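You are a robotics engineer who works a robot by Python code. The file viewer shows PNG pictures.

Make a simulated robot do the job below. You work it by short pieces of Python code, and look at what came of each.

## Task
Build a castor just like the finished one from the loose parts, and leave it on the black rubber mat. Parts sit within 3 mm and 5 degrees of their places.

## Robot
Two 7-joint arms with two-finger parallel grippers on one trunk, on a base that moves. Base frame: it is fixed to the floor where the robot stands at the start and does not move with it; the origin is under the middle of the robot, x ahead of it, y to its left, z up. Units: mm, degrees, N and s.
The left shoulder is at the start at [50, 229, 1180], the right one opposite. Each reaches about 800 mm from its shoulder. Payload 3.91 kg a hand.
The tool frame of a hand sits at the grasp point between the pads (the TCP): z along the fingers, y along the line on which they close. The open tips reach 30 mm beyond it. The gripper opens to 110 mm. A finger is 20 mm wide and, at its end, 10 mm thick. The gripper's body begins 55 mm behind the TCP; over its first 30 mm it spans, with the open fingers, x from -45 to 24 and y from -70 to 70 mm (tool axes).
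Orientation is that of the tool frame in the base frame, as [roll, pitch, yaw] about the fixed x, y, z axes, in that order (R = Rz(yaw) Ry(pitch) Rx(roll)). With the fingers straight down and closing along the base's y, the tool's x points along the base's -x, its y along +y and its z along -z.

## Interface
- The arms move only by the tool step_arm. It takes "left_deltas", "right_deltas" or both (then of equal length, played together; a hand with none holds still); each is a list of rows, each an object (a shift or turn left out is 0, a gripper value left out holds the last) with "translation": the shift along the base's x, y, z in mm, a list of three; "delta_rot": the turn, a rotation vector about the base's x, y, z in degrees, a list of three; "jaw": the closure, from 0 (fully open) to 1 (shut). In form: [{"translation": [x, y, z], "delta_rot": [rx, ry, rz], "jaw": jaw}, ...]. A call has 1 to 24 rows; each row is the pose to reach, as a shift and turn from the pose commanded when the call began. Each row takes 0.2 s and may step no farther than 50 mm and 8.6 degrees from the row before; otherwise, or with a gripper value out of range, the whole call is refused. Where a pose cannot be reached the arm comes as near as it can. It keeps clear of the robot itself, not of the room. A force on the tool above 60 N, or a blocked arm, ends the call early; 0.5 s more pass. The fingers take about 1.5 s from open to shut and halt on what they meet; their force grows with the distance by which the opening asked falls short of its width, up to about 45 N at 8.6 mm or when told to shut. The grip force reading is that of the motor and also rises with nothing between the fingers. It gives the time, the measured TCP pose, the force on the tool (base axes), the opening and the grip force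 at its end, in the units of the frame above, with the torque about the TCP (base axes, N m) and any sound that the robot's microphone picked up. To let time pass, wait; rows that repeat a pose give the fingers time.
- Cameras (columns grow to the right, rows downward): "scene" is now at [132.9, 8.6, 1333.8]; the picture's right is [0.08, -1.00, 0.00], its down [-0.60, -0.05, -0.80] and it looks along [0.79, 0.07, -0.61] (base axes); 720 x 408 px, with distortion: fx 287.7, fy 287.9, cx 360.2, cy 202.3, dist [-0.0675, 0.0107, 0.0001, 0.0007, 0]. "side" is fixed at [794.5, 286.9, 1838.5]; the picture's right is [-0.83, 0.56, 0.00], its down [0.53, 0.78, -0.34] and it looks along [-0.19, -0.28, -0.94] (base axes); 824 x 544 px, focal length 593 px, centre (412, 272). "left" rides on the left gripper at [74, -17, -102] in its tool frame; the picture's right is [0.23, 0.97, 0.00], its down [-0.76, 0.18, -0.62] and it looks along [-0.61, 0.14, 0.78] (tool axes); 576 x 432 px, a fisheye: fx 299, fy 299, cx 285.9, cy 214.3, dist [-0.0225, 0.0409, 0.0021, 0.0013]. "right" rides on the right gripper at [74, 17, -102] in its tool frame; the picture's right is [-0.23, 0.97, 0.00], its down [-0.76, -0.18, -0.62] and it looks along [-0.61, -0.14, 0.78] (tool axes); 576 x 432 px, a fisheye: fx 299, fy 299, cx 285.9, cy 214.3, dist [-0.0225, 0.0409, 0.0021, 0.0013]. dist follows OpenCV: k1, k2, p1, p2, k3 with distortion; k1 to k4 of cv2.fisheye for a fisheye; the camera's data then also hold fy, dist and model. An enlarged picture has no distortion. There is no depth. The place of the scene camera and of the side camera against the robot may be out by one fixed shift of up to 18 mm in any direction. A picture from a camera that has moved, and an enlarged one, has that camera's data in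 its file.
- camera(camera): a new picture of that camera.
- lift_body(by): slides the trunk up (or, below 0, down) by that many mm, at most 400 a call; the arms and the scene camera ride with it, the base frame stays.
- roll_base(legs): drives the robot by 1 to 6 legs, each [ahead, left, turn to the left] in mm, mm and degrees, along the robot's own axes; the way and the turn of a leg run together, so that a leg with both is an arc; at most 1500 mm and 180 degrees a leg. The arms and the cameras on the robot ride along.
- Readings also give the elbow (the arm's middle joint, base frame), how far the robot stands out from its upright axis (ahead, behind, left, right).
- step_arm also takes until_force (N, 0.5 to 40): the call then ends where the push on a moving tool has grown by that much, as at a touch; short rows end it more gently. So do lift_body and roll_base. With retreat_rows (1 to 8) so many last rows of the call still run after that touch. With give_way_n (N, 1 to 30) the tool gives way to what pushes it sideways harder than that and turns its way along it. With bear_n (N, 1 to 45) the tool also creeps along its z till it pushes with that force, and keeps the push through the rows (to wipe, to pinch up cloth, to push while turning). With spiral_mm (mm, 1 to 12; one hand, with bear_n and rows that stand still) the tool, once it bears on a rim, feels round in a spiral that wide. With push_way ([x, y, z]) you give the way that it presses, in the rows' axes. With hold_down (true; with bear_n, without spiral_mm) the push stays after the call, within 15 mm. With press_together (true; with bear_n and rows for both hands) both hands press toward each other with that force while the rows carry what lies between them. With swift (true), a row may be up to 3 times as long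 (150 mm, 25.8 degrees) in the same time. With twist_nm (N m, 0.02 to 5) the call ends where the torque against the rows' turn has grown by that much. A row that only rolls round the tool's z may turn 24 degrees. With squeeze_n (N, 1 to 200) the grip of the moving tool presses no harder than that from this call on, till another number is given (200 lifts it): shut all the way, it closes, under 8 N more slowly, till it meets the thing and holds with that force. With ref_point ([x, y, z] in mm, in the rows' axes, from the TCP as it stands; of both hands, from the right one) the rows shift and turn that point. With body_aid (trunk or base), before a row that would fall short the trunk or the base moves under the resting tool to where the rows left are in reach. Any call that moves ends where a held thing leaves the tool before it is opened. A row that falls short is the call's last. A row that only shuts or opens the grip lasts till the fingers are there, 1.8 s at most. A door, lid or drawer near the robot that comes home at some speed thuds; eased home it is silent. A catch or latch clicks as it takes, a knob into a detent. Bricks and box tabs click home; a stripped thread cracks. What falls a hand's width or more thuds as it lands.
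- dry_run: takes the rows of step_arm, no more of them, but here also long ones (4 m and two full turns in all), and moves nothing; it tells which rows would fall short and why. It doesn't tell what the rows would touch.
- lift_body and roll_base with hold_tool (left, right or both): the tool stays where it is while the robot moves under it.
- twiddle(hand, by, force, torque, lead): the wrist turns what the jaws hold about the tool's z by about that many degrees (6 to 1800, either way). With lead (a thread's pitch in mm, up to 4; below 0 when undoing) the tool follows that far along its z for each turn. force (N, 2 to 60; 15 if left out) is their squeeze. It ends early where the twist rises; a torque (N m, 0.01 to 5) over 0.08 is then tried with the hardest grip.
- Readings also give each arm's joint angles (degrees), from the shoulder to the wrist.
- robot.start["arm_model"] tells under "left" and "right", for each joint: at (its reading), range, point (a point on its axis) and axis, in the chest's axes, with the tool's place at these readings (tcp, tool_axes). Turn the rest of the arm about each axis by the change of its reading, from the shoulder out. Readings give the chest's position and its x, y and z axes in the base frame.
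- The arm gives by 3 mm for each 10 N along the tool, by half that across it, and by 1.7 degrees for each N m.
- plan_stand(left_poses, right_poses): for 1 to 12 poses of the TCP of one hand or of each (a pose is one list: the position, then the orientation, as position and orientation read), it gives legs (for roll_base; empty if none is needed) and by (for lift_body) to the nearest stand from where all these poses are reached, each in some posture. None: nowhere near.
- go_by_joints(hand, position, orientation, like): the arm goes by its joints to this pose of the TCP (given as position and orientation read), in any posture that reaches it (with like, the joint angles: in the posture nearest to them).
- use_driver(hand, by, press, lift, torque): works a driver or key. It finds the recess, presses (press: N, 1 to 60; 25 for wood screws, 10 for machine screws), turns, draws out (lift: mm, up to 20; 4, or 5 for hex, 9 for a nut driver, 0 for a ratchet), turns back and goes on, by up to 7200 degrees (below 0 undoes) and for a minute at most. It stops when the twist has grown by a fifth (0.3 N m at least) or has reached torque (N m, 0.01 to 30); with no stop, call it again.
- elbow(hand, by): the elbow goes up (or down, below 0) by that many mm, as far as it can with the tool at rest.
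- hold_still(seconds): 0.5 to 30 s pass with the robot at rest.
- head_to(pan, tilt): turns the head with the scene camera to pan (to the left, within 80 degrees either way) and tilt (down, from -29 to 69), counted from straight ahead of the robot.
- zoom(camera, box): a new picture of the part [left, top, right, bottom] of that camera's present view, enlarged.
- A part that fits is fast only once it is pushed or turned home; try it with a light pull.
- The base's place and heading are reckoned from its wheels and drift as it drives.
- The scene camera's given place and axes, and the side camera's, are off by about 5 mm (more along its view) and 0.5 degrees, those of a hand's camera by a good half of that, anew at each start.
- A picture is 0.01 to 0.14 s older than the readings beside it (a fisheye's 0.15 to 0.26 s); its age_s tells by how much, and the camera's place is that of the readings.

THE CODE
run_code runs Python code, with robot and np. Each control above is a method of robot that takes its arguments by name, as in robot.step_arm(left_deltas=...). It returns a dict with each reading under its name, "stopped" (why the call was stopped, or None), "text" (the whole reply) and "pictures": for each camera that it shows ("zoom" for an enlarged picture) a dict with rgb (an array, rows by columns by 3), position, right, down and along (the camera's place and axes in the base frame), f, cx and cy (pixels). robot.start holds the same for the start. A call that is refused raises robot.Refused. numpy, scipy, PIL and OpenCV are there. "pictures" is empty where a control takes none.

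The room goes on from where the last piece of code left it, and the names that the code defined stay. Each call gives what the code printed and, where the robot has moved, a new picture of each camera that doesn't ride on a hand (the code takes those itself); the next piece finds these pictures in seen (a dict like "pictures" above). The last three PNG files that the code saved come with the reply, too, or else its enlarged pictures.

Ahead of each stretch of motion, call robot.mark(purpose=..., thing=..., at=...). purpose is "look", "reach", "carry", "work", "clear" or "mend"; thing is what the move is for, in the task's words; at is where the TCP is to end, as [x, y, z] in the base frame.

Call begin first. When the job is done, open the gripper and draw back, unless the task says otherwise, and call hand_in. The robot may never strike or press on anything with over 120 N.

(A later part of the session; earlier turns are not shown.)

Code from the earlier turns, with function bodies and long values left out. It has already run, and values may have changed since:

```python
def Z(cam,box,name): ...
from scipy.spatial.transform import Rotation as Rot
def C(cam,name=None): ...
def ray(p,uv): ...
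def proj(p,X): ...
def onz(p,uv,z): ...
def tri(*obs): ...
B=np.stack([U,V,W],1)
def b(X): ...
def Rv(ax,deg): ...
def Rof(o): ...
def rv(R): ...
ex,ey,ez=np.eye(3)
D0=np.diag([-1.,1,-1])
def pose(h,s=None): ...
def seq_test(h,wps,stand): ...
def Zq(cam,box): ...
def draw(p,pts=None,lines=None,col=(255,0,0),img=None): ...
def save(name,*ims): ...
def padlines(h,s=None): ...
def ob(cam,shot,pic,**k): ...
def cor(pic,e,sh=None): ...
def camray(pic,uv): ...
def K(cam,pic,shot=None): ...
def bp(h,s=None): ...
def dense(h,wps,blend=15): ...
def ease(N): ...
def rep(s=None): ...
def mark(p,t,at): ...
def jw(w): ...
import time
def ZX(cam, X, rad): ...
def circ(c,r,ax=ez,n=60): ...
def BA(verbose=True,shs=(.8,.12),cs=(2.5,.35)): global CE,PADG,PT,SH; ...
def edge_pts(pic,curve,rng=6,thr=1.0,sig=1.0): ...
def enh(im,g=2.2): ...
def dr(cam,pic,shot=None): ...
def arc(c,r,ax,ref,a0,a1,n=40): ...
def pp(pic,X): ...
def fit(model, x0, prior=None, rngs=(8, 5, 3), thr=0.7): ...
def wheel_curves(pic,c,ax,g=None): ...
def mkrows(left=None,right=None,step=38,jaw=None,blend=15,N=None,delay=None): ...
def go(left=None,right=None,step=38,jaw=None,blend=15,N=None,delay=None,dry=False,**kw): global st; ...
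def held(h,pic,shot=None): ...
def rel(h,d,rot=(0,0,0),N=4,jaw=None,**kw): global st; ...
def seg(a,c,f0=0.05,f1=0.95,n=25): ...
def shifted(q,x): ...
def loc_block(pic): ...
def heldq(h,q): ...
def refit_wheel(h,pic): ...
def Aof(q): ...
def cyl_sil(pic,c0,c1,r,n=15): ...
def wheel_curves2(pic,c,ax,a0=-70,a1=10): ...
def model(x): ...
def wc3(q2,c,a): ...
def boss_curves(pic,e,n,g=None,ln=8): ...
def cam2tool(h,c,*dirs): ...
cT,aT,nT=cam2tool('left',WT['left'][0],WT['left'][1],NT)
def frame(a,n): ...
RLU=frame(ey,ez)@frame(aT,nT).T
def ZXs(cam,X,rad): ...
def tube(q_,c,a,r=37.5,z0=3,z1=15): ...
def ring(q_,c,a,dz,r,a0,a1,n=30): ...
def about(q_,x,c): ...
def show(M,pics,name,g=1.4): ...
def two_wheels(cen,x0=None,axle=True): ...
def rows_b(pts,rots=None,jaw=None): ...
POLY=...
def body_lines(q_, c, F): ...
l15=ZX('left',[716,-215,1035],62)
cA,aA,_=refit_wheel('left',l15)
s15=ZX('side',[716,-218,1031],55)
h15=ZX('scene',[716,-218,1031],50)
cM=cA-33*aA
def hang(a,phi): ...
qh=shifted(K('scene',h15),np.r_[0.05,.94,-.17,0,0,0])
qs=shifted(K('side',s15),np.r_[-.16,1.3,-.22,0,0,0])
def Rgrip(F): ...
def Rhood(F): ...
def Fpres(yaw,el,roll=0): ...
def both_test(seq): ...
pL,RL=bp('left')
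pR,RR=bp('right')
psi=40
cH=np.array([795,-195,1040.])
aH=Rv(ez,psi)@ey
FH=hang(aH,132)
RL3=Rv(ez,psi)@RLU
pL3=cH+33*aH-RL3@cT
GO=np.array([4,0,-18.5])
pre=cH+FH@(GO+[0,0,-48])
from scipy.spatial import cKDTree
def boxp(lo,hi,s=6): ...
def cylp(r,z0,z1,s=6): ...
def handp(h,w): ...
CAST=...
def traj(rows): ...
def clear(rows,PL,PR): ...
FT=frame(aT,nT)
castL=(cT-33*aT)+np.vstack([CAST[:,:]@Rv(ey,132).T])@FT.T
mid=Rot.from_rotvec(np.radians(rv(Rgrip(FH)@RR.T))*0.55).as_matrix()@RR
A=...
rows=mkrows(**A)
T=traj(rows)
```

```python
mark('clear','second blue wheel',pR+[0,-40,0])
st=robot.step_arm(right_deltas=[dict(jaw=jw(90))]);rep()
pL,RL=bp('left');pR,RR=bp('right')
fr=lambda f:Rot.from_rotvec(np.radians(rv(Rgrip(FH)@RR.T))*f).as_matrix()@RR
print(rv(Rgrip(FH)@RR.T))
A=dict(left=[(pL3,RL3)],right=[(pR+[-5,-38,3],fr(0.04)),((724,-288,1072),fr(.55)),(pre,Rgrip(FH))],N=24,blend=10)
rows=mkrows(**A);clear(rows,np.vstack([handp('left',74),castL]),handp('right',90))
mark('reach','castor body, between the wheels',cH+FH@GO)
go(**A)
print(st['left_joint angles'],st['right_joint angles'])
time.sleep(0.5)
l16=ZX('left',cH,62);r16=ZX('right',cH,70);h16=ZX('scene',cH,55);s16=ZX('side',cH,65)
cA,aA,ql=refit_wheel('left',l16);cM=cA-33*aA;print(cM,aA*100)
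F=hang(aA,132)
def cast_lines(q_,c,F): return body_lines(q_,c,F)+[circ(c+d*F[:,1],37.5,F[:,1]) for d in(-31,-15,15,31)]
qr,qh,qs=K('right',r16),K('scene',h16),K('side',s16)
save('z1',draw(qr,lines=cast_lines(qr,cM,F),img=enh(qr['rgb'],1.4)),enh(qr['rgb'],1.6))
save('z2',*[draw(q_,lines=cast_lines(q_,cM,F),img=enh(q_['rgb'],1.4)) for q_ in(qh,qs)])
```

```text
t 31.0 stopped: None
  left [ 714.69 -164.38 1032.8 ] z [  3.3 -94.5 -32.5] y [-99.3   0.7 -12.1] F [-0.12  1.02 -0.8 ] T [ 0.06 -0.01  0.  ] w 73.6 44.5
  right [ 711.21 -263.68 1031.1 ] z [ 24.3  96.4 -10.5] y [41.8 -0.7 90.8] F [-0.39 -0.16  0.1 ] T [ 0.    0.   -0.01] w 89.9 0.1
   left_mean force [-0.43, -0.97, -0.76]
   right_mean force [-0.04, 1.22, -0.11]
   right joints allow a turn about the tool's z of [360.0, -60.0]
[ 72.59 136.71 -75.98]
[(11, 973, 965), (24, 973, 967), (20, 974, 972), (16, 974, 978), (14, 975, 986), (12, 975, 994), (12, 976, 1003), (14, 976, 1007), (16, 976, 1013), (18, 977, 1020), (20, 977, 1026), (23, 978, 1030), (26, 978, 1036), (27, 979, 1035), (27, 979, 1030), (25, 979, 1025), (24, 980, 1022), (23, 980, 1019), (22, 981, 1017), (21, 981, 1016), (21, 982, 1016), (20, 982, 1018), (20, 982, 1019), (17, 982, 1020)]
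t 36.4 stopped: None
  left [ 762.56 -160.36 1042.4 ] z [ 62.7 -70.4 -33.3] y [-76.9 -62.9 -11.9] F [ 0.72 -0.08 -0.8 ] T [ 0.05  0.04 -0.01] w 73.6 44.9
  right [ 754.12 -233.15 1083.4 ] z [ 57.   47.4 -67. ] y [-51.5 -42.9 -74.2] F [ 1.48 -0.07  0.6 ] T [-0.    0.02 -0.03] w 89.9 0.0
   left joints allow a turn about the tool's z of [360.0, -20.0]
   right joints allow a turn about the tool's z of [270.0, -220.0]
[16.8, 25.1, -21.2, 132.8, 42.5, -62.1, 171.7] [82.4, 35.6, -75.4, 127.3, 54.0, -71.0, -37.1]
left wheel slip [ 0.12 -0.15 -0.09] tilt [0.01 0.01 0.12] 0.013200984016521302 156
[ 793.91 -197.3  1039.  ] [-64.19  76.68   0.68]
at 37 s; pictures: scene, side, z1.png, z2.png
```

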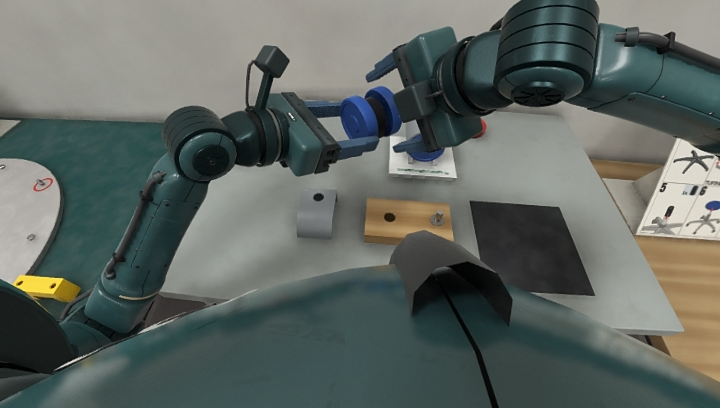

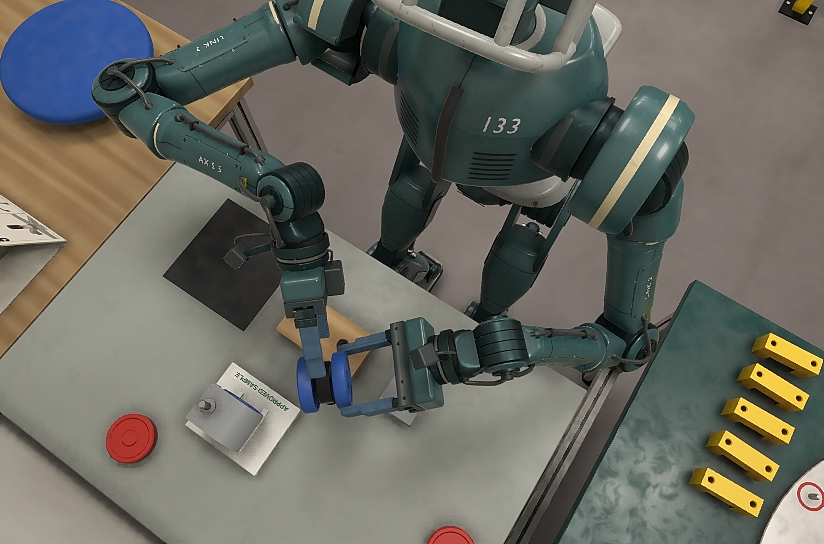

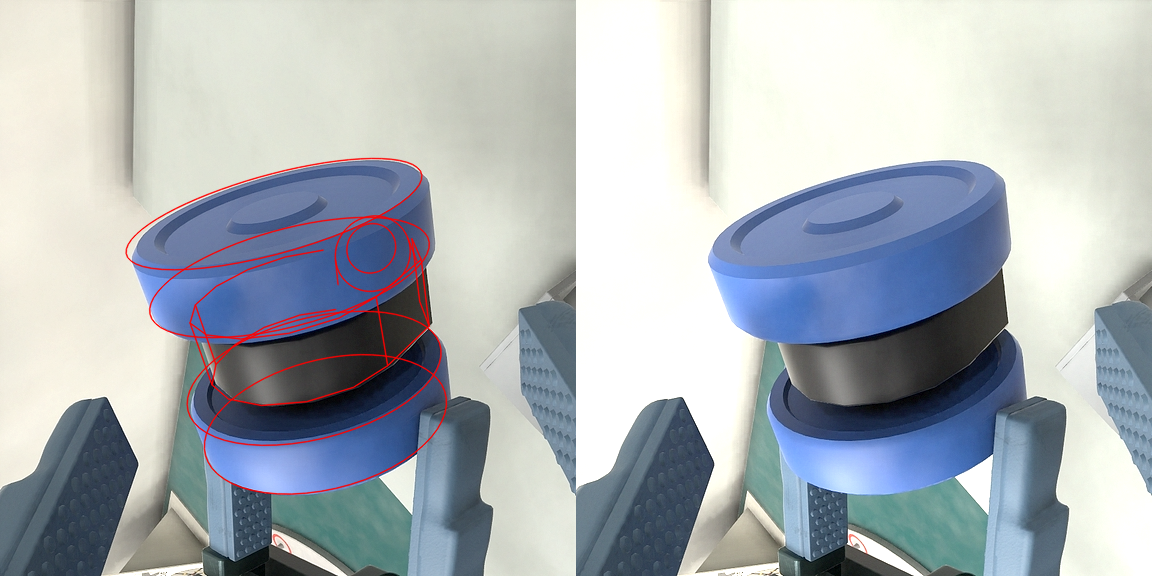

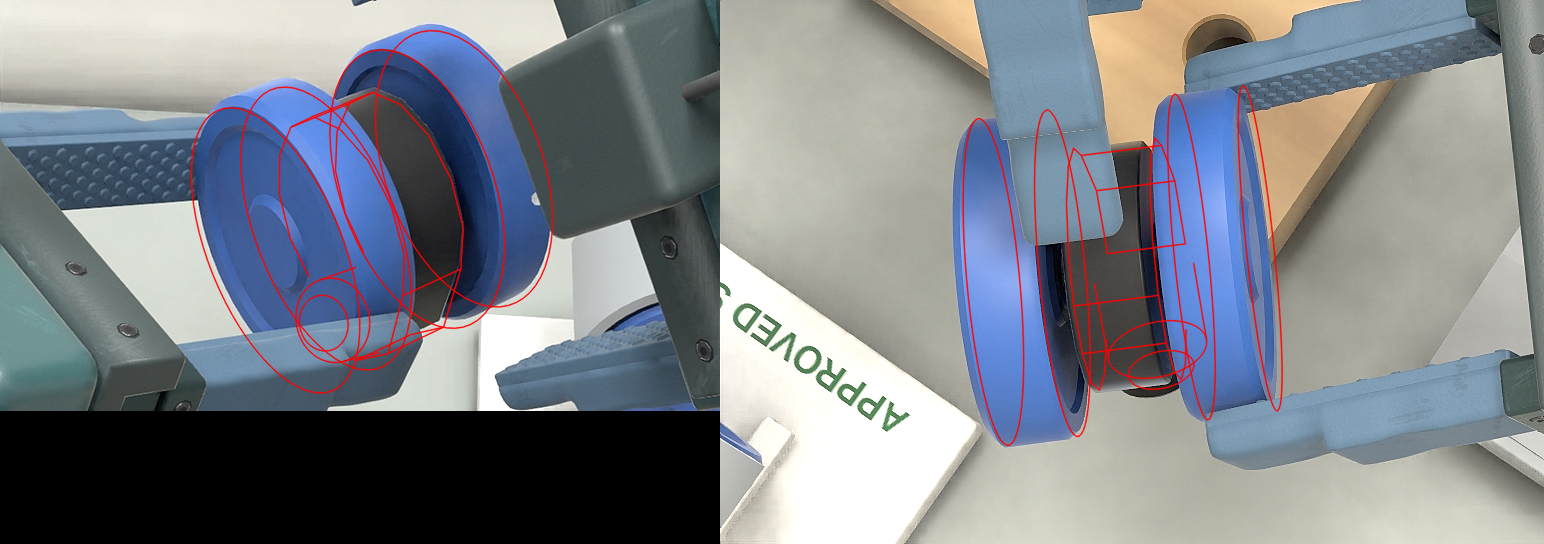

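```python
print('elbows',b(st['left_elbow']),b(st['right_elbow']))
def axis_from(a0,x):
    e1=np.cross(a0,[.3,.5,.8]);e1/=np.linalg.norm(e1);e2=np.cross(a0,e1);a=a0+np.radians(x[0])*e1+np.radians(x[1])*e2;return a/np.linalg.norm(a)
def castR_curves(q_,c,a,hw=33,T=20):
    cB=c-hw*a;cA_=c+hw*a
    return ring(q_,cB,-a,1.95,37.5,-65,65)+ring(q_,cB,-a,0,35.45,130,230)+ring(q_,cB,-a,0,11,-80,80,15)+ring(q_,cB,-a,T-2,37.5,-60,60)+tube(q_,cB,-a,37.5,3,16)+ring(q_,cA_,a,T-2,37.5,-30,30)+ring(q_,cA_,a,1.95,37.5,-30,30)
r17=ZX('right',cM,50);qr=K('right',r17)
F=hang(aA,131)
x,e,m=fit(lambda x:castR_curves(qr,x[:3],axis_from(aA,x[3:5]),x[5],x[6]),np.r_[cM+1.5*F[:,0]+0.3*aA,0,0,33,20],prior=np.r_[3,3,3,.3,.3,.2,.2],rngs=(8,6,4,2),thr=0.7)
print(x,e,m);cMr=x[:3];aMr=axis_from(aA,x[3:5]);print(cMr-cM,aMr*100)
HW,TW=x[5:7]
show(castR_curves(qr,cMr,aMr,HW,TW),(r17,),'z1')
s17=ZX('side',cM+F@[24,0,40],25)
qs=K('side',s16)
xs,e,m=fit(lambda x:(lambda q_:tube(q_,cA,aA)+tube(q_,cA-66*aA,-aA)+ring(q_,cA,aA,18,37.5,-50,50)+ring(q_,cA,aA,64,37.5,-50,50)+ring(q_,cA,aA,2,37.5,-50,50))(shifted(qs,np.r_[x,0,0,0])),[0,0,0],prior=np.ones(3)*.5,rngs=(6,4,2));print(xs,e)
qs=shifted(K('side',s17),np.r_[xs,0,0,0]);ims=[]
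for phi in(127,130):
    F=hang(aA,phi);ims.append(draw(qs,lines=body_lines(qs,cM,F)[-4:-2],img=enh(qs['rgb'],1.6)))
save('z2',*ims)
save('z3',*[draw(qr,lines=body_lines(qr,cMr,hang(aMr,phi))[1:2],img=enh(qr['rgb'],1.8)) for phi in(127,130,133)])
```

```text
elbows [476.2  131.74 910.6 ] [ 626.36 -614.35 1146.4 ]
[ 793.69 -199.43 1038.83    2.36   -0.08   33.96   22.23] 0.20590875183943033 139
[-0.22 -2.14 -0.17] [-61.49  78.85  -1.55]
[-0.78  0.36  0.08] 0.2559176281743731
at 37 s; pictures: z1.png, z2.png, z3.png
```

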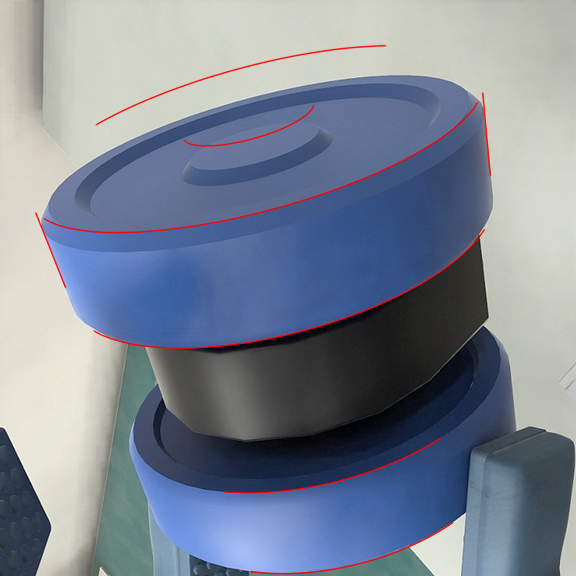

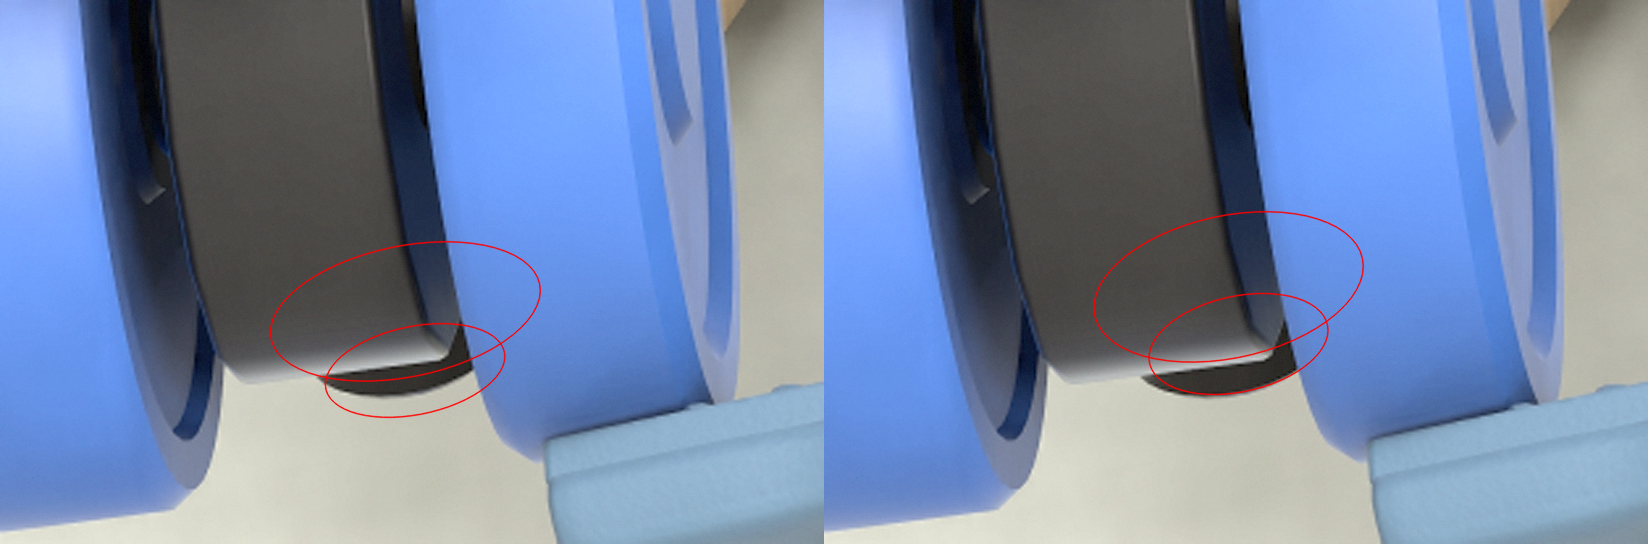

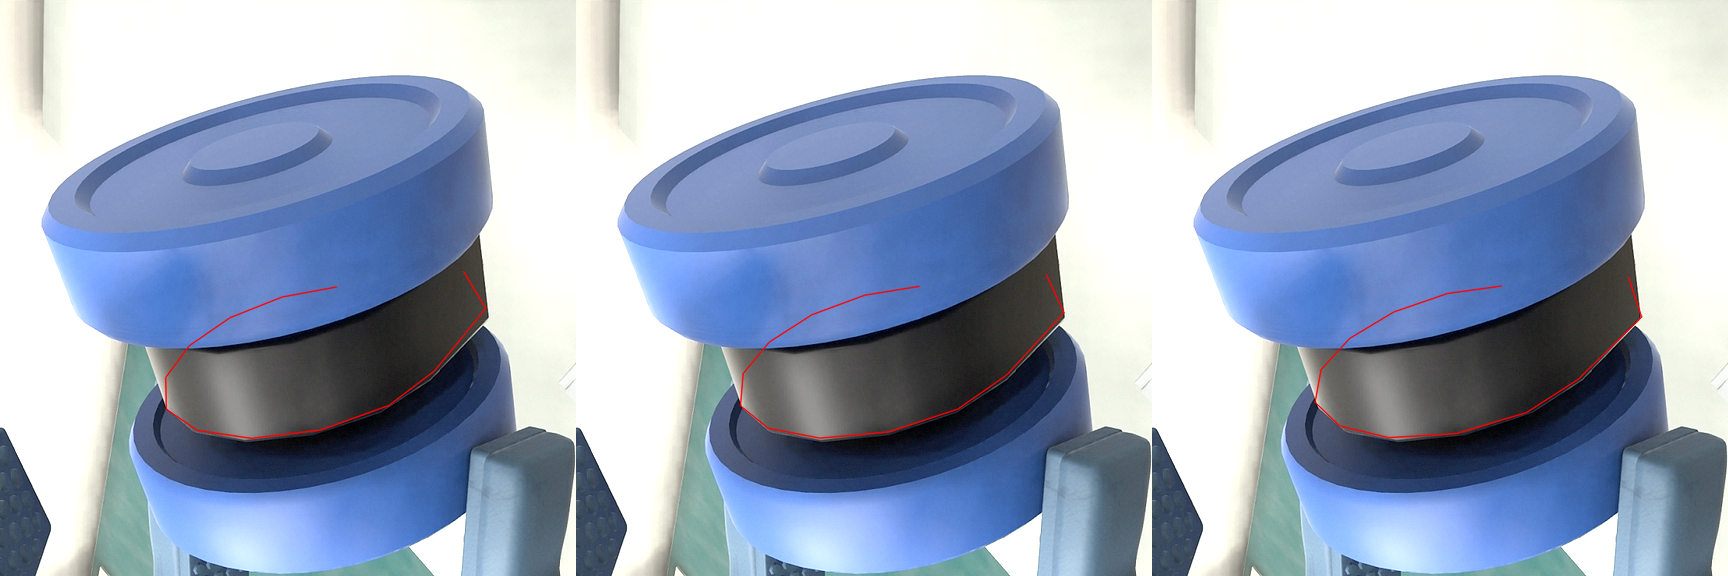

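```python
F=hang(aA,130.5)
d=b(ray(qr,(257,147)));w=(cM-33*aA)-b(qr['position']);c0=cM-(w-d*(w@d));print(c0-cM,(c0-cM)@F)
x,e,m=fit(lambda x:castR_curves(qr,x[:3],axis_from(aA,x[3:5]),x[5],x[6]),np.r_[c0,0,0,33,20],prior=np.r_[3,3,3,.3,.3,.05,.05],rngs=(5,4,3,2),thr=0.7)
print(x,e,m);cMr=x[:3];aMr=axis_from(aA,x[3:5]);print((cMr-cM)@F,aMr*100)
HW,TW=x[5:7]
Fr=hang(aMr,130.5)
show(castR_curves(qr,cMr,aMr,HW,TW)+[(qr,body_lines(qr,cMr,Fr)[1])],(r17,),'z1')
ct,at_,nt=cam2tool('right',(cMr-b(qr['position']))@Aof(qr),aMr@Aof(qr),Fr[:,2]@Aof(qr));print('castor in right tool',ct,at_*100,nt*100)
pR,RR=bp('right');print((cMr-pR)@RR,(cM-pR)@RR,aA@RR*100)
```

```text
[-2.76  1.04 -0.89] [ 1.63  2.57 -0.51]
[ 791.23 -197.7  1039.4     0.1    -0.09   32.7    20.01] 0.04844747194796692 121
[ 1.21  1.41 -2.02] [-64.01  76.82   0.7 ]
castor in right tool [-2.68 -2.32 69.43] [-100.     -0.33   -0.31] [-0.29 -2.67 99.96]
[-3.52 -1.68 67.48] [-2.12 -2.94 69.48] [-100.     -0.29   -0.69]
at 37 s; pictures: z1.png
```

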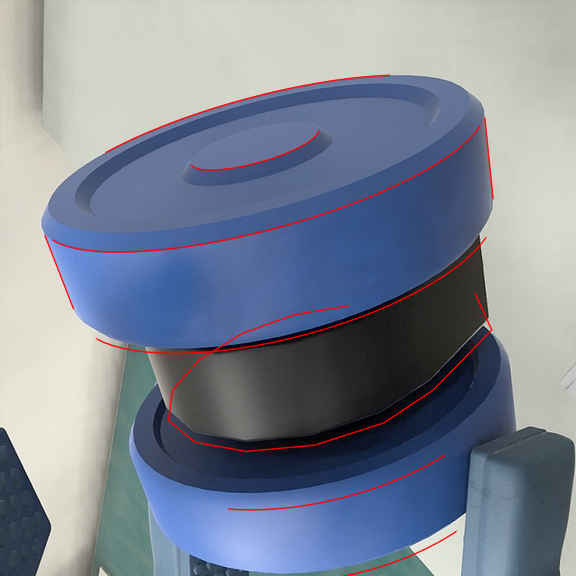

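```python
vd=d
best=[]
for hw,T in((31.5,19),(33,20),(32,19.5)):
  for dd in(0,3,6):
    for t in(-2,0,2):
        a0=Rv(F[:,0],t)@aA;cB=c0-33*aA+dd*vd;ci=cB+hw*a0
        x,e,m=fit(lambda x:castR_curves(qr,x[:3],axis_from(a0,x[3:5]),x[5],x[6]),np.r_[ci,0,0,hw,T],prior=np.r_[3,3,3,1,1,.5,.5],rngs=(6,4,2),thr=0.7)
        best.append((m,e,x,axis_from(a0,x[3:5])))
best.sort(key=lambda t:(-t[0],t[1]))
for m,e,x,a in best[:5]: print(m,round(e,3),(x[:3]-cM)@F,x[5:],a*100)
m,e,x,aMr=best[0];cMr=x[:3];HW,TW=x[5:7];Fr=hang(aMr,130.5)
show(castR_curves(qr,cMr,aMr,HW,TW)+[(qr,body_lines(qr,cMr,Fr)[1])],(r17,),'z1')
ct,at_,nt=cam2tool('right',(cMr-b(qr['position']))@Aof(qr),aMr@Aof(qr),Fr[:,2]@Aof(qr));print('castor in right tool',ct,at_*100,nt*100)
```

```text
code30:5: RuntimeWarning: invalid value encountered in sqrt
  ax=(c1-c0)/np.linalg.norm(c1-c0);d=b(pic['position'])-c0;d-=ax*(d@ax);L=np.linalg.norm(d);d/=L;s=np.cross(ax,d);ca=r/L;sa=np.sqrt(1-ca*ca)
169 0.117 [ 1.2   0.46 -1.96] [31.74 19.23] [-63.99  76.84   0.68]
169 0.135 [ 1.2   0.45 -1.97] [31.73 19.23] [-63.99  76.84   0.69]
168 0.075 [ 1.21 -0.66 -1.98] [30.62 19.27] [-64.    76.83   0.69]
168 0.139 [ 1.2   0.46 -1.98] [31.74 19.22] [-63.99  76.84   0.69]
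167 0.081 [ 1.21 -0.66 -1.98] [30.62 19.27] [-64.    76.83   0.69]
castor in right tool [-1.73 -2.33 69.49] [-100.     -0.33   -0.28] [-0.26 -2.67 99.96]
at 37 s; pictures: z1.png
```

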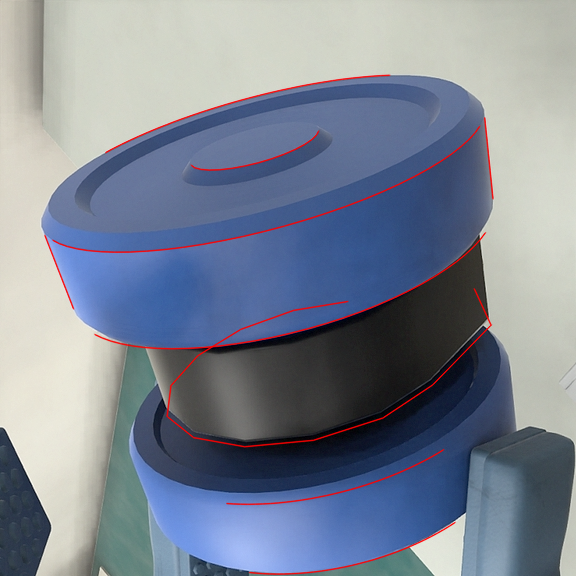

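```python
pR,RR=bp('right')
ct=np.array([-2.2,-2.4,70.3]);cW=pR+RR@ct;FW=frame(RR@at_,RR@nt)
tg=cW+FW@np.array([3,0,-18.5])
mark('reach','castor body, between the wheels',tg)
rows=mkrows(right=[(tg,Rgrip(FW))],N=6);rows['right_deltas'].append(rows['right_deltas'][-1])
st=robot.step_arm(**rows);rep()
print('elbows',b(st['left_elbow']),b(st['right_elbow']))
r18=ZX('right',cM,60);h18=ZX('scene',cM,55);s18=ZX('side',cM,55);l18=ZX('left',cM,62)
qr=K('right',r18)
x,e,m=fit(lambda x:castR_curves(qr,x[:3],axis_from(aA,x[3:5]),HW,TW)[:6],np.r_[cMr,0,0],prior=np.r_[3,3,3,.3,.3],rngs=(8,6,4,2),thr=0.7);print(x,e,m)
c_=x[:3];a_=axis_from(aA,x[3:5])
print(cam2tool('right',(c_-b(qr['position']))@Aof(qr),a_@Aof(qr)))
save('z1',draw(qr,lines=[c for _,c in castR_curves(qr,c_,a_,HW,TW)],img=enh(r18['rgb'],1.4)),enh(l18['rgb'],1.4))
save('z2',enh(h18['rgb'],1.4),enh(s18['rgb'],1.4))
```

```text
t 38.3 stopped: None
  left [ 762.76 -160.65 1042.2 ] z [ 62.7 -70.4 -33.3] y [-76.9 -62.9 -11.9] F [ 0.38  0.39 -1.4 ] T [0.06 0.06 0.03] w 73.6 44.8
  right [ 781.11 -208.16 1048.5 ] z [ 58.2  48.8 -65.1] y [-50.3 -41.3 -75.9] F [-0.81 -0.64 -0.2 ] T [ 0.03 -0.01  0.02] w 89.9 0.1
   right joints allow a turn about the tool's z of [250.0, -220.0]
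elbows [476.2  131.74 910.6 ] [ 637.06 -596.59 1128.1 ]
[ 793.21 -198.09 1040.01    0.05   -0.2 ] 0.07833282454241786 121
[array([-0.34, -2.94, 18.27]), array([-1., -0., -0.])]
at 38 s; pictures: scene, side, z1.png, z2.png
```

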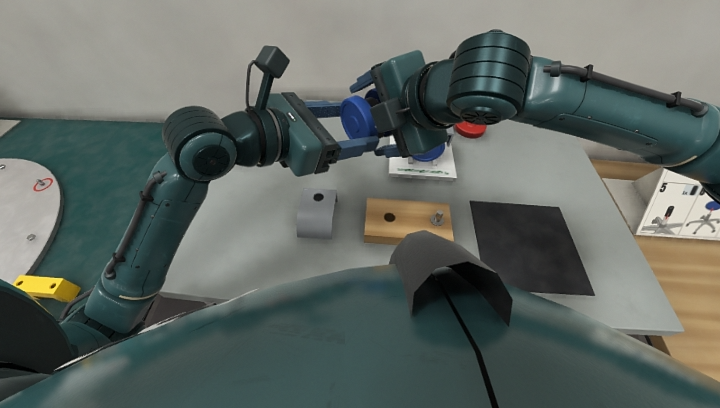

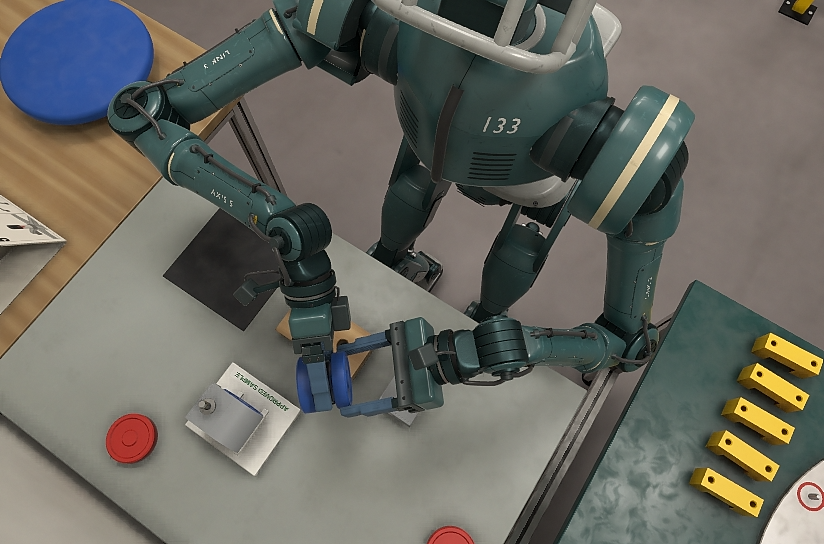

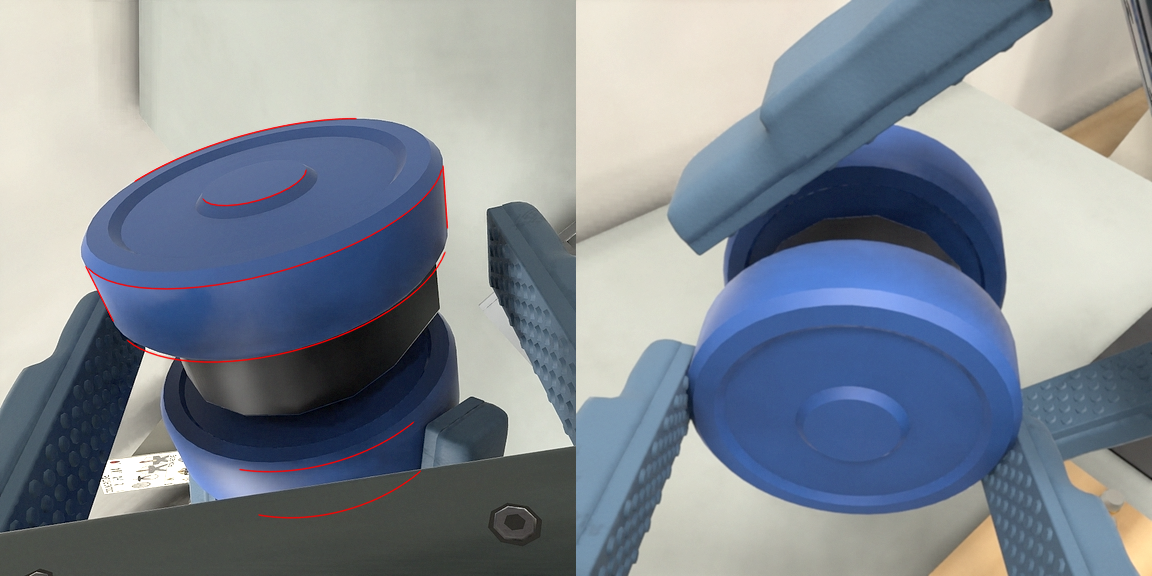

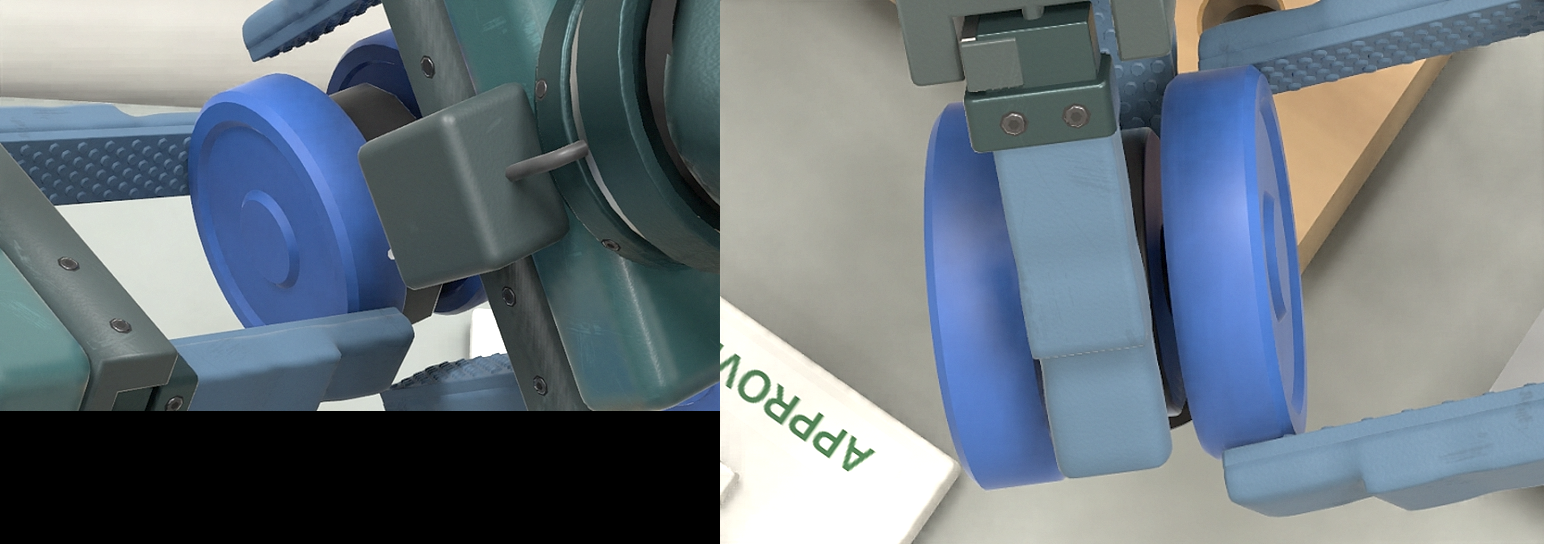

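```python
cA,aA,ql=refit_wheel('left',l18);cM=cA-HW*aA;F=hang(aA,130.5)
d=b(ray(ql,(119,255)))@F;o_=(b(ql['position'])-cM)@F
t=(-42.7-o_[0])/d[0];print('pad corner in body frame (o,a,n), from left cam',o_+t*d, d)
qs=K('side',s18)
xs,e,m=fit(lambda x:(lambda q_:tube(q_,cA,aA)+tube(q_,cA-2*HW*aA,-aA)+ring(q_,cA,aA,TW-2,37.5,-50,50)+ring(q_,cA,aA,2,37.5,-50,50))(shifted(qs,np.r_[x,0,0,0])),[0,0,0],prior=np.ones(3)*.5,rngs=(8,6,4,2));print(xs,e)
qs=shifted(qs,np.r_[xs,0,0,0])
pads=[(cM+np.array([[-47,a_,n_] for a_,n_ in((-10,-40),(-10,7.5),(10,7.5),(10,-40))])@F.T)@B.T]
qh=K('scene',h18)
xh,e,m=fit(lambda x:wheel_curves(shifted(qh,np.r_[x,0,0,0]),cA,aA),[0,0,0],prior=np.ones(3)*.5,rngs=(8,6,4,2));print(xh,e);qh=shifted(qh,np.r_[xh,0,0,0])
X,er=tri((ql,(119,255)),(qh,(252,61)));print((b(X)-cM)@F,er)
save('z1',*[draw(q_,lines=pads+[circ(cM+d*aA,37.5,aA) for d in(HW-2,HW-TW+2,2-HW)],img=enh(q_['rgb'],1.3)) for q_ in(qs,qh)])
```

```text
left wheel slip [ 0.08 -0.05  0.01] tilt [-0.03 -0.03  0.1 ] 0.17302674981936259 155
pad corner in body frame (o,a,n), from left cam [-42.7    9.62  11.89] [ 0.3  -0.78  0.55]
[-1.39  0.65 -2.77] 0.31194114135362555
[-0.35 -0.25 -1.09] 0.4849745021825076
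[-42.68   6.93  13.07] [1.1, 1.1]
at 38 s; pictures: z1.png
```

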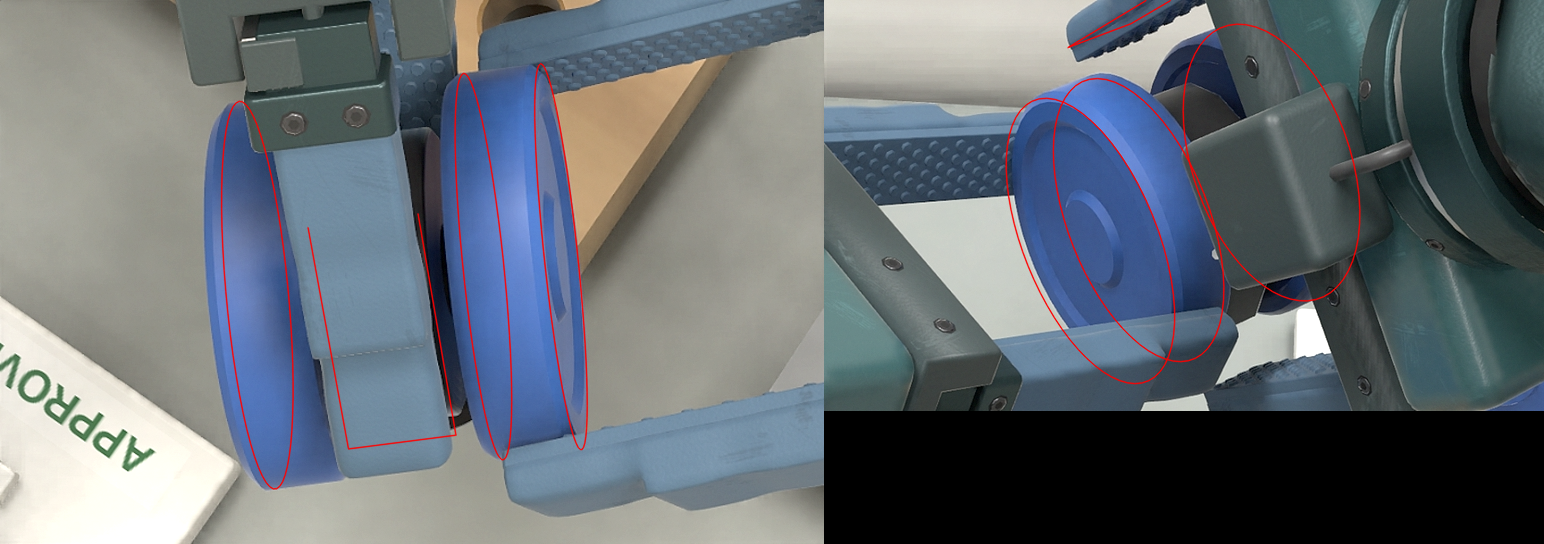

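```python
dl=F@np.array([0.9,0,-3.6])
rows=rows_b([dl*.5,dl,dl],jaw=jw(80));rows[-1]['jaw']=1.0
st=robot.step_arm(right_deltas=rows);rep()
if st['right_grasp_force']<35:
    st=robot.step_arm(right_deltas=[dict(jaw=1)]);rep()
r19=ZX('right',cM,60);h19=ZX('scene',cM,55);s19=ZX('side',cM,55);l19=ZX('left',cM,62)
save('z1',enh(r19['rgb'],1.4),enh(l19['rgb'],1.4))
save('z2',enh(h19['rgb'],1.4),enh(s19['rgb'],1.4))
```

```text
t 40.0 stopped: None
  left [ 762.76 -160.65 1042.2 ] z [ 62.6 -70.6 -33. ] y [-77.  -62.8 -11.7] F [-0.64 -0.49 -2.  ] T [-0.01  0.    0.02] w 73.6 44.5
  right [ 779.4  -209.94 1049.7 ] z [ 58.5  49.3 -64.4] y [-49.7 -41.  -76.5] F [-0.24  0.21  0.1 ] T [ 0.02  0.06 -0.03] w 62.1 45.4
   right joints allow a turn about the tool's z of [250.0, -220.0]
at 40 s; pictures: scene, side, z1.png, z2.png
```

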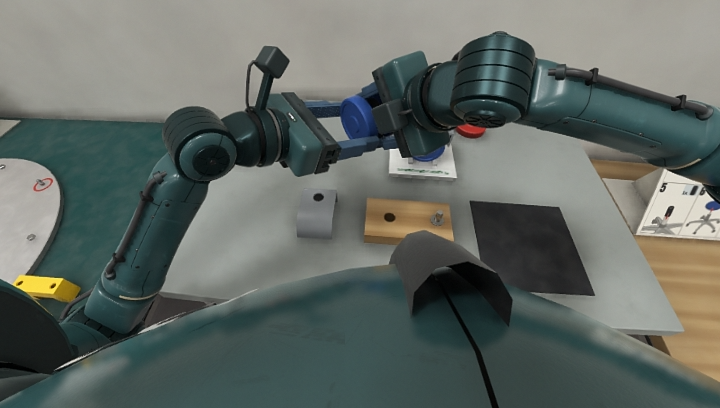

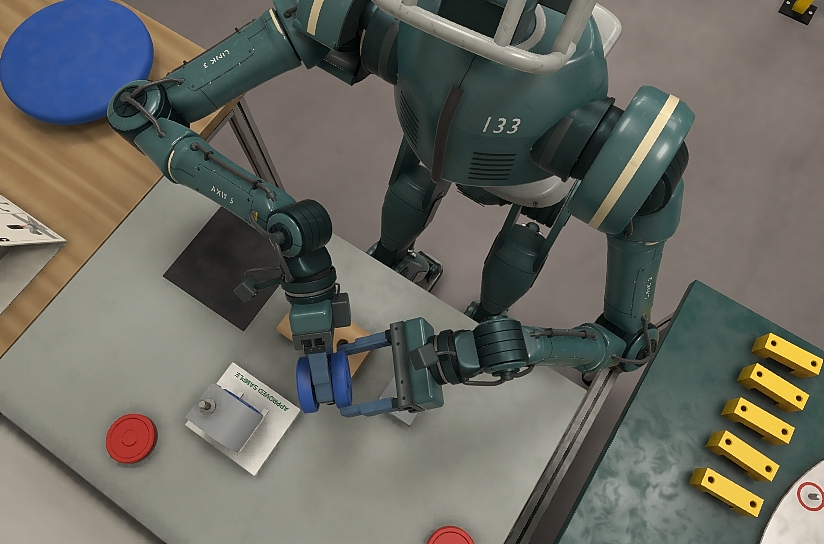

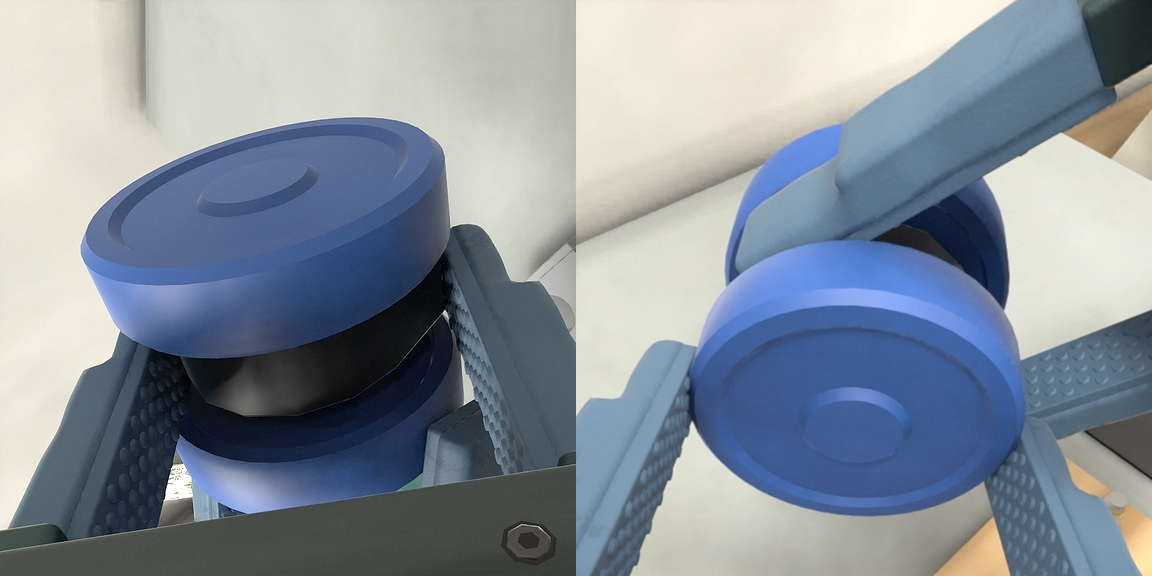

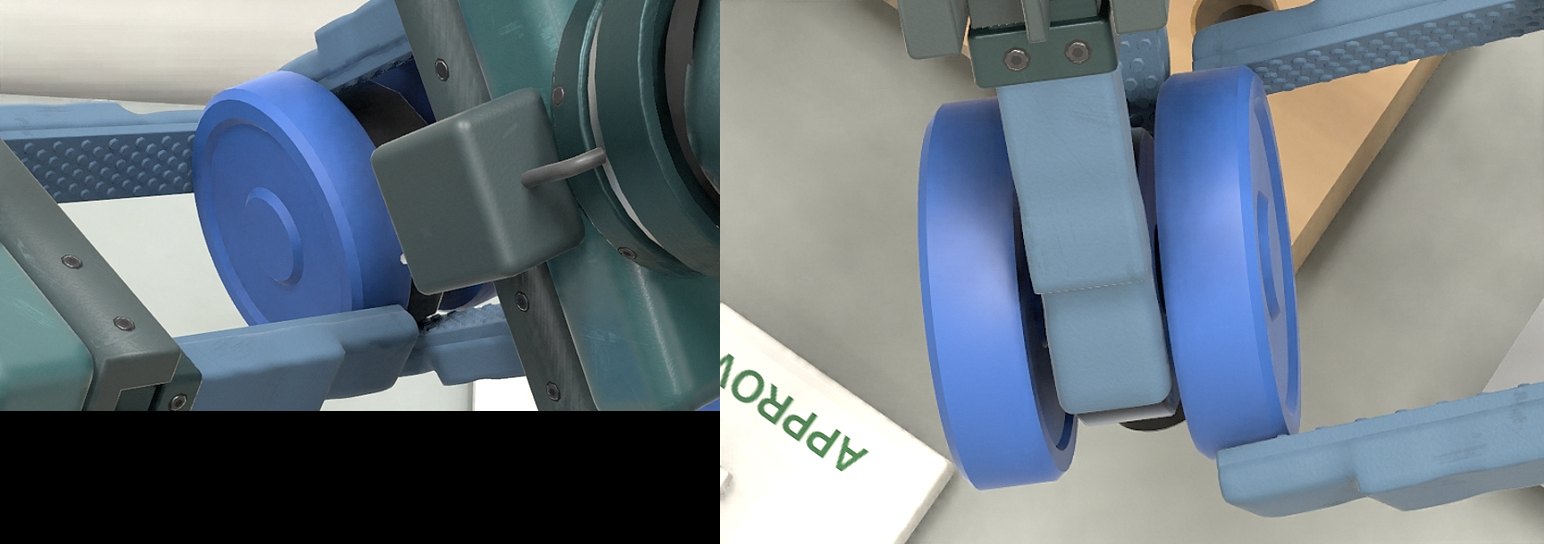

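```python
qH=K('scene',seen['scene']);qS=K('side',seen['side'])
print('card',b(onz(qH,[(636,234),(719,240),(604,180)],861)),b(onz(qS,[(66,240),(0,315)],861)),'seat',b(onz(qS,[(153,60),(110,118)],890)))
print('green edge',b(onz(qS,[(695,281),(562,543)],861)),b(onz(qH,[(237,126),(125,335)],861)))
pL,RL=bp('left');pR,RR=bp('right')
GO=np.array([3.9,0,-21.5])
FP=Fpres(-15,35);cP=np.array([725,-480,1110.])
gH=np.array([759.5,-110.9,912.5])
def fr2(R0_,R1_,f): return Rot.from_rotvec(np.radians(rv(R1_@R0_.T))*f).as_matrix()@R0_
print(np.linalg.norm(rv(Rgrip(FP)@RR.T)),np.linalg.norm(rv(D0@RL.T)),rv(D0@RL.T)@RL)
A=dict(right=[(pR-38*aA+[0,0,8],fr2(RR,Rgrip(FP),.03)),(cP+FP@GO,Rgrip(FP))],left=[(pL+[-6,12,6],fr2(RL,D0,.08)),((752,-112,1010),fr2(RL,D0,.8)),(gH+[0,0,50],D0),(gH,D0)],N=24,blend=15,jaw=dict(left=jw(86)))
rows=mkrows(**A)
castR=(CAST-GO)@Rgrip(np.eye(3))
clear(rows,handp('left',86),np.vstack([handp('right',62),castR]))
T=traj(rows);print([max(np.linalg.norm(rv(T[h][i+1][1]@T[h][i][1].T)) for i in range(23)) for h in T])
print(robot.dry_run(**rows)['text'])
```

```text
card [[ 735.74 -716.16  861.  ]
 [ 733.06 -886.84  861.  ]
 [ 874.24 -714.57  861.  ]] [[ 829.78 -768.82  861.  ]
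 [ 991.7  -765.52  861.  ]] seat [[ 461.43 -872.05  890.  ]
 [ 604.98 -851.85  890.  ]]
green edge [[294.44 202.79 861.  ]
 [788.5  203.5  861.  ]] [[985.2  135.57 861.  ]
 [495.83 144.84 861.  ]]
116.86291963857012 135.30613145767742 [-79.24 -29.85 105.53]
[(5, 1017, 984), (22, 1017, 990), (37, 1014, 995), (45, 1008, 1000), (54, 1002, 1005), (63, 997, 1011), (73, 992, 1013), (83, 988, 1010), (93, 984, 1007), (104, 980, 1005), (115, 977, 1004), (127, 974, 1001), (140, 972, 998), (154, 971, 994), (168, 970, 982), (182, 969, 971), (190, 969, 961), (199, 965, 952), (208, 957, 945), (219, 949, 938), (228, 941, 933), (239, 925, 929), (254, 900, 927), (263, 886, 926)]
[np.float64(6.457830037031343), np.float64(5.384994737722984)]
every row is in reach
at 40 s; pictures: scene, side
```

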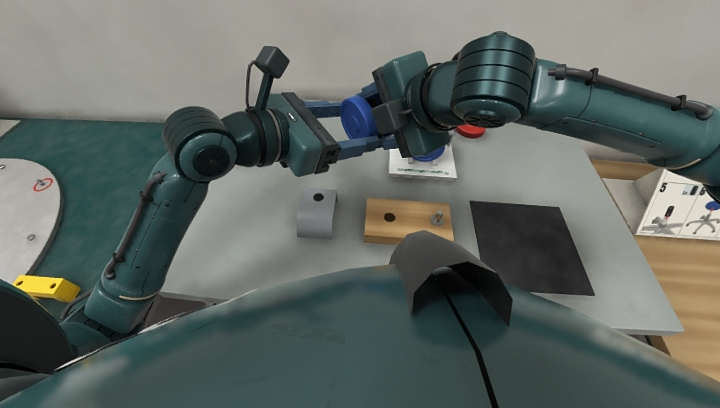

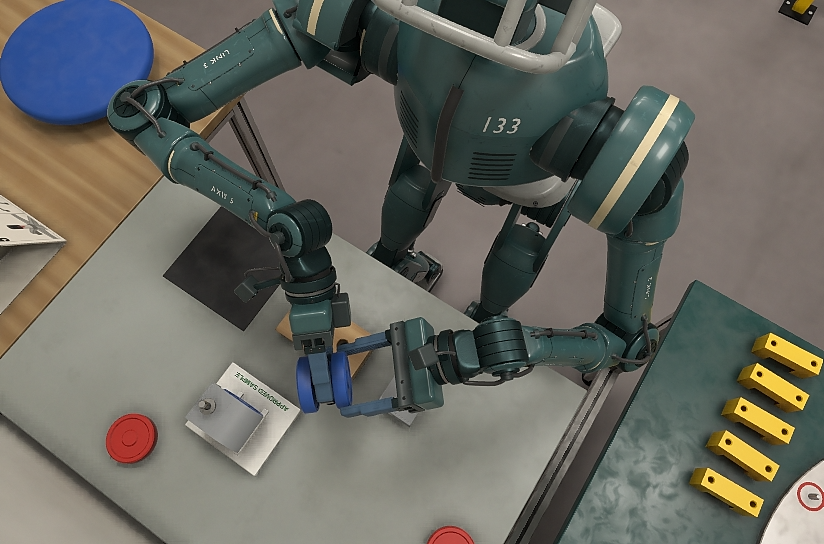

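```python
mark('clear','first blue wheel',pL)
st=robot.step_arm(left_deltas=[dict(jaw=jw(86))]);rep()
pL,RL=bp('left');pR,RR=bp('right')
A=dict(right=[(pR-38*aA+[0,0,8],fr2(RR,Rgrip(FP),.03)),(cP+FP@GO,Rgrip(FP))],left=[(pL+[-6,12,6],fr2(RL,D0,.06)),((752,-112,1000),fr2(RL,D0,.8)),(gH+[0,0,24],D0)],N=23,blend=15)
mark('reach','grey hood',gH)
go(**A)
print(st['left_joint angles'],st['right_joint angles'],'elbows',b(st['left_elbow']),b(st['right_elbow']))
l20=ZX('left',[735,-111,885],58);r20=ZX('right',cP,60);h20=ZX('scene',cP+FP@[5,0,15],55);s20=ZX('side',cP+FP@[5,0,15],60)
def cast_lines(q_,c,F): return body_lines(q_,c,F)[-4:]+[circ(c+d*F[:,1],37.3,F[:,1]) for d in(-29.6,-14.5,14.5,29.6)]
save('z1',dr('left',l20),enh(r20['rgb'],1.4))
pR,RR=bp('right');Fc=RR@Rgrip(np.eye(3)).T;cc=pR-Fc@GO
save('z2',*[draw(q_,lines=cast_lines(q_,cc,Fc),img=enh(q_['rgb'],1.5)) for q_ in(K('scene',h20),K('side',s20))])
```

```text
t 40.6 stopped: None
  left [ 762.89 -160.6  1042.3 ] z [ 62.6 -70.6 -33. ] y [-77.  -62.8 -11.7] F [-0.21 -0.24  0.4 ] T [0.02 0.   0.  ] w 85.5 0.1
  right [ 778.91 -210.07 1049.1 ] z [ 58.6  49.  -64.5] y [-49.5 -41.4 -76.4] F [-0.45 -0.03  1.1 ] T [-0.02  0.03  0.03] w 62.1 45.5
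   left_mean force [-0.31, 0.36, -0.96]
   right_mean force [0.12, 0.37, 0.05]
   left joints allow a turn about the tool's z of [360.0, -20.0]
t 45.8 stopped: None
  left [ 758.69 -111.04  936.2 ] z [  -0.7   -0.2 -100. ] y [  0.1 100.   -0.2] F [ 0.18 -0.08  0.3 ] T [ 0.03 -0.02  0.03] w 85.5 0.0
  right [ 724.91 -497.1  1096.7 ] z [21.8 79.1 57.2] y [ 96.5 -26.1  -0.7] F [ 0.41  0.48 -1.5 ] T [ 0.   -0.02  0.01] w 62.1 44.5
   left joints allow a turn about the tool's z of [240.0, -110.0]
   right joints allow a turn about the tool's z of [300.0, -120.0]
[65.9, 32.1, -69.4, 103.9, 72.0, -101.4, 67.3] [5.4, 20.4, 19.3, 100.8, -38.3, 78.0, -70.9] elbows [ 628.11  155.31 1076.  ] [ 410.16 -563.32  895.6 ]
at 46 s; pictures: scene, side, z1.png, z2.png
```

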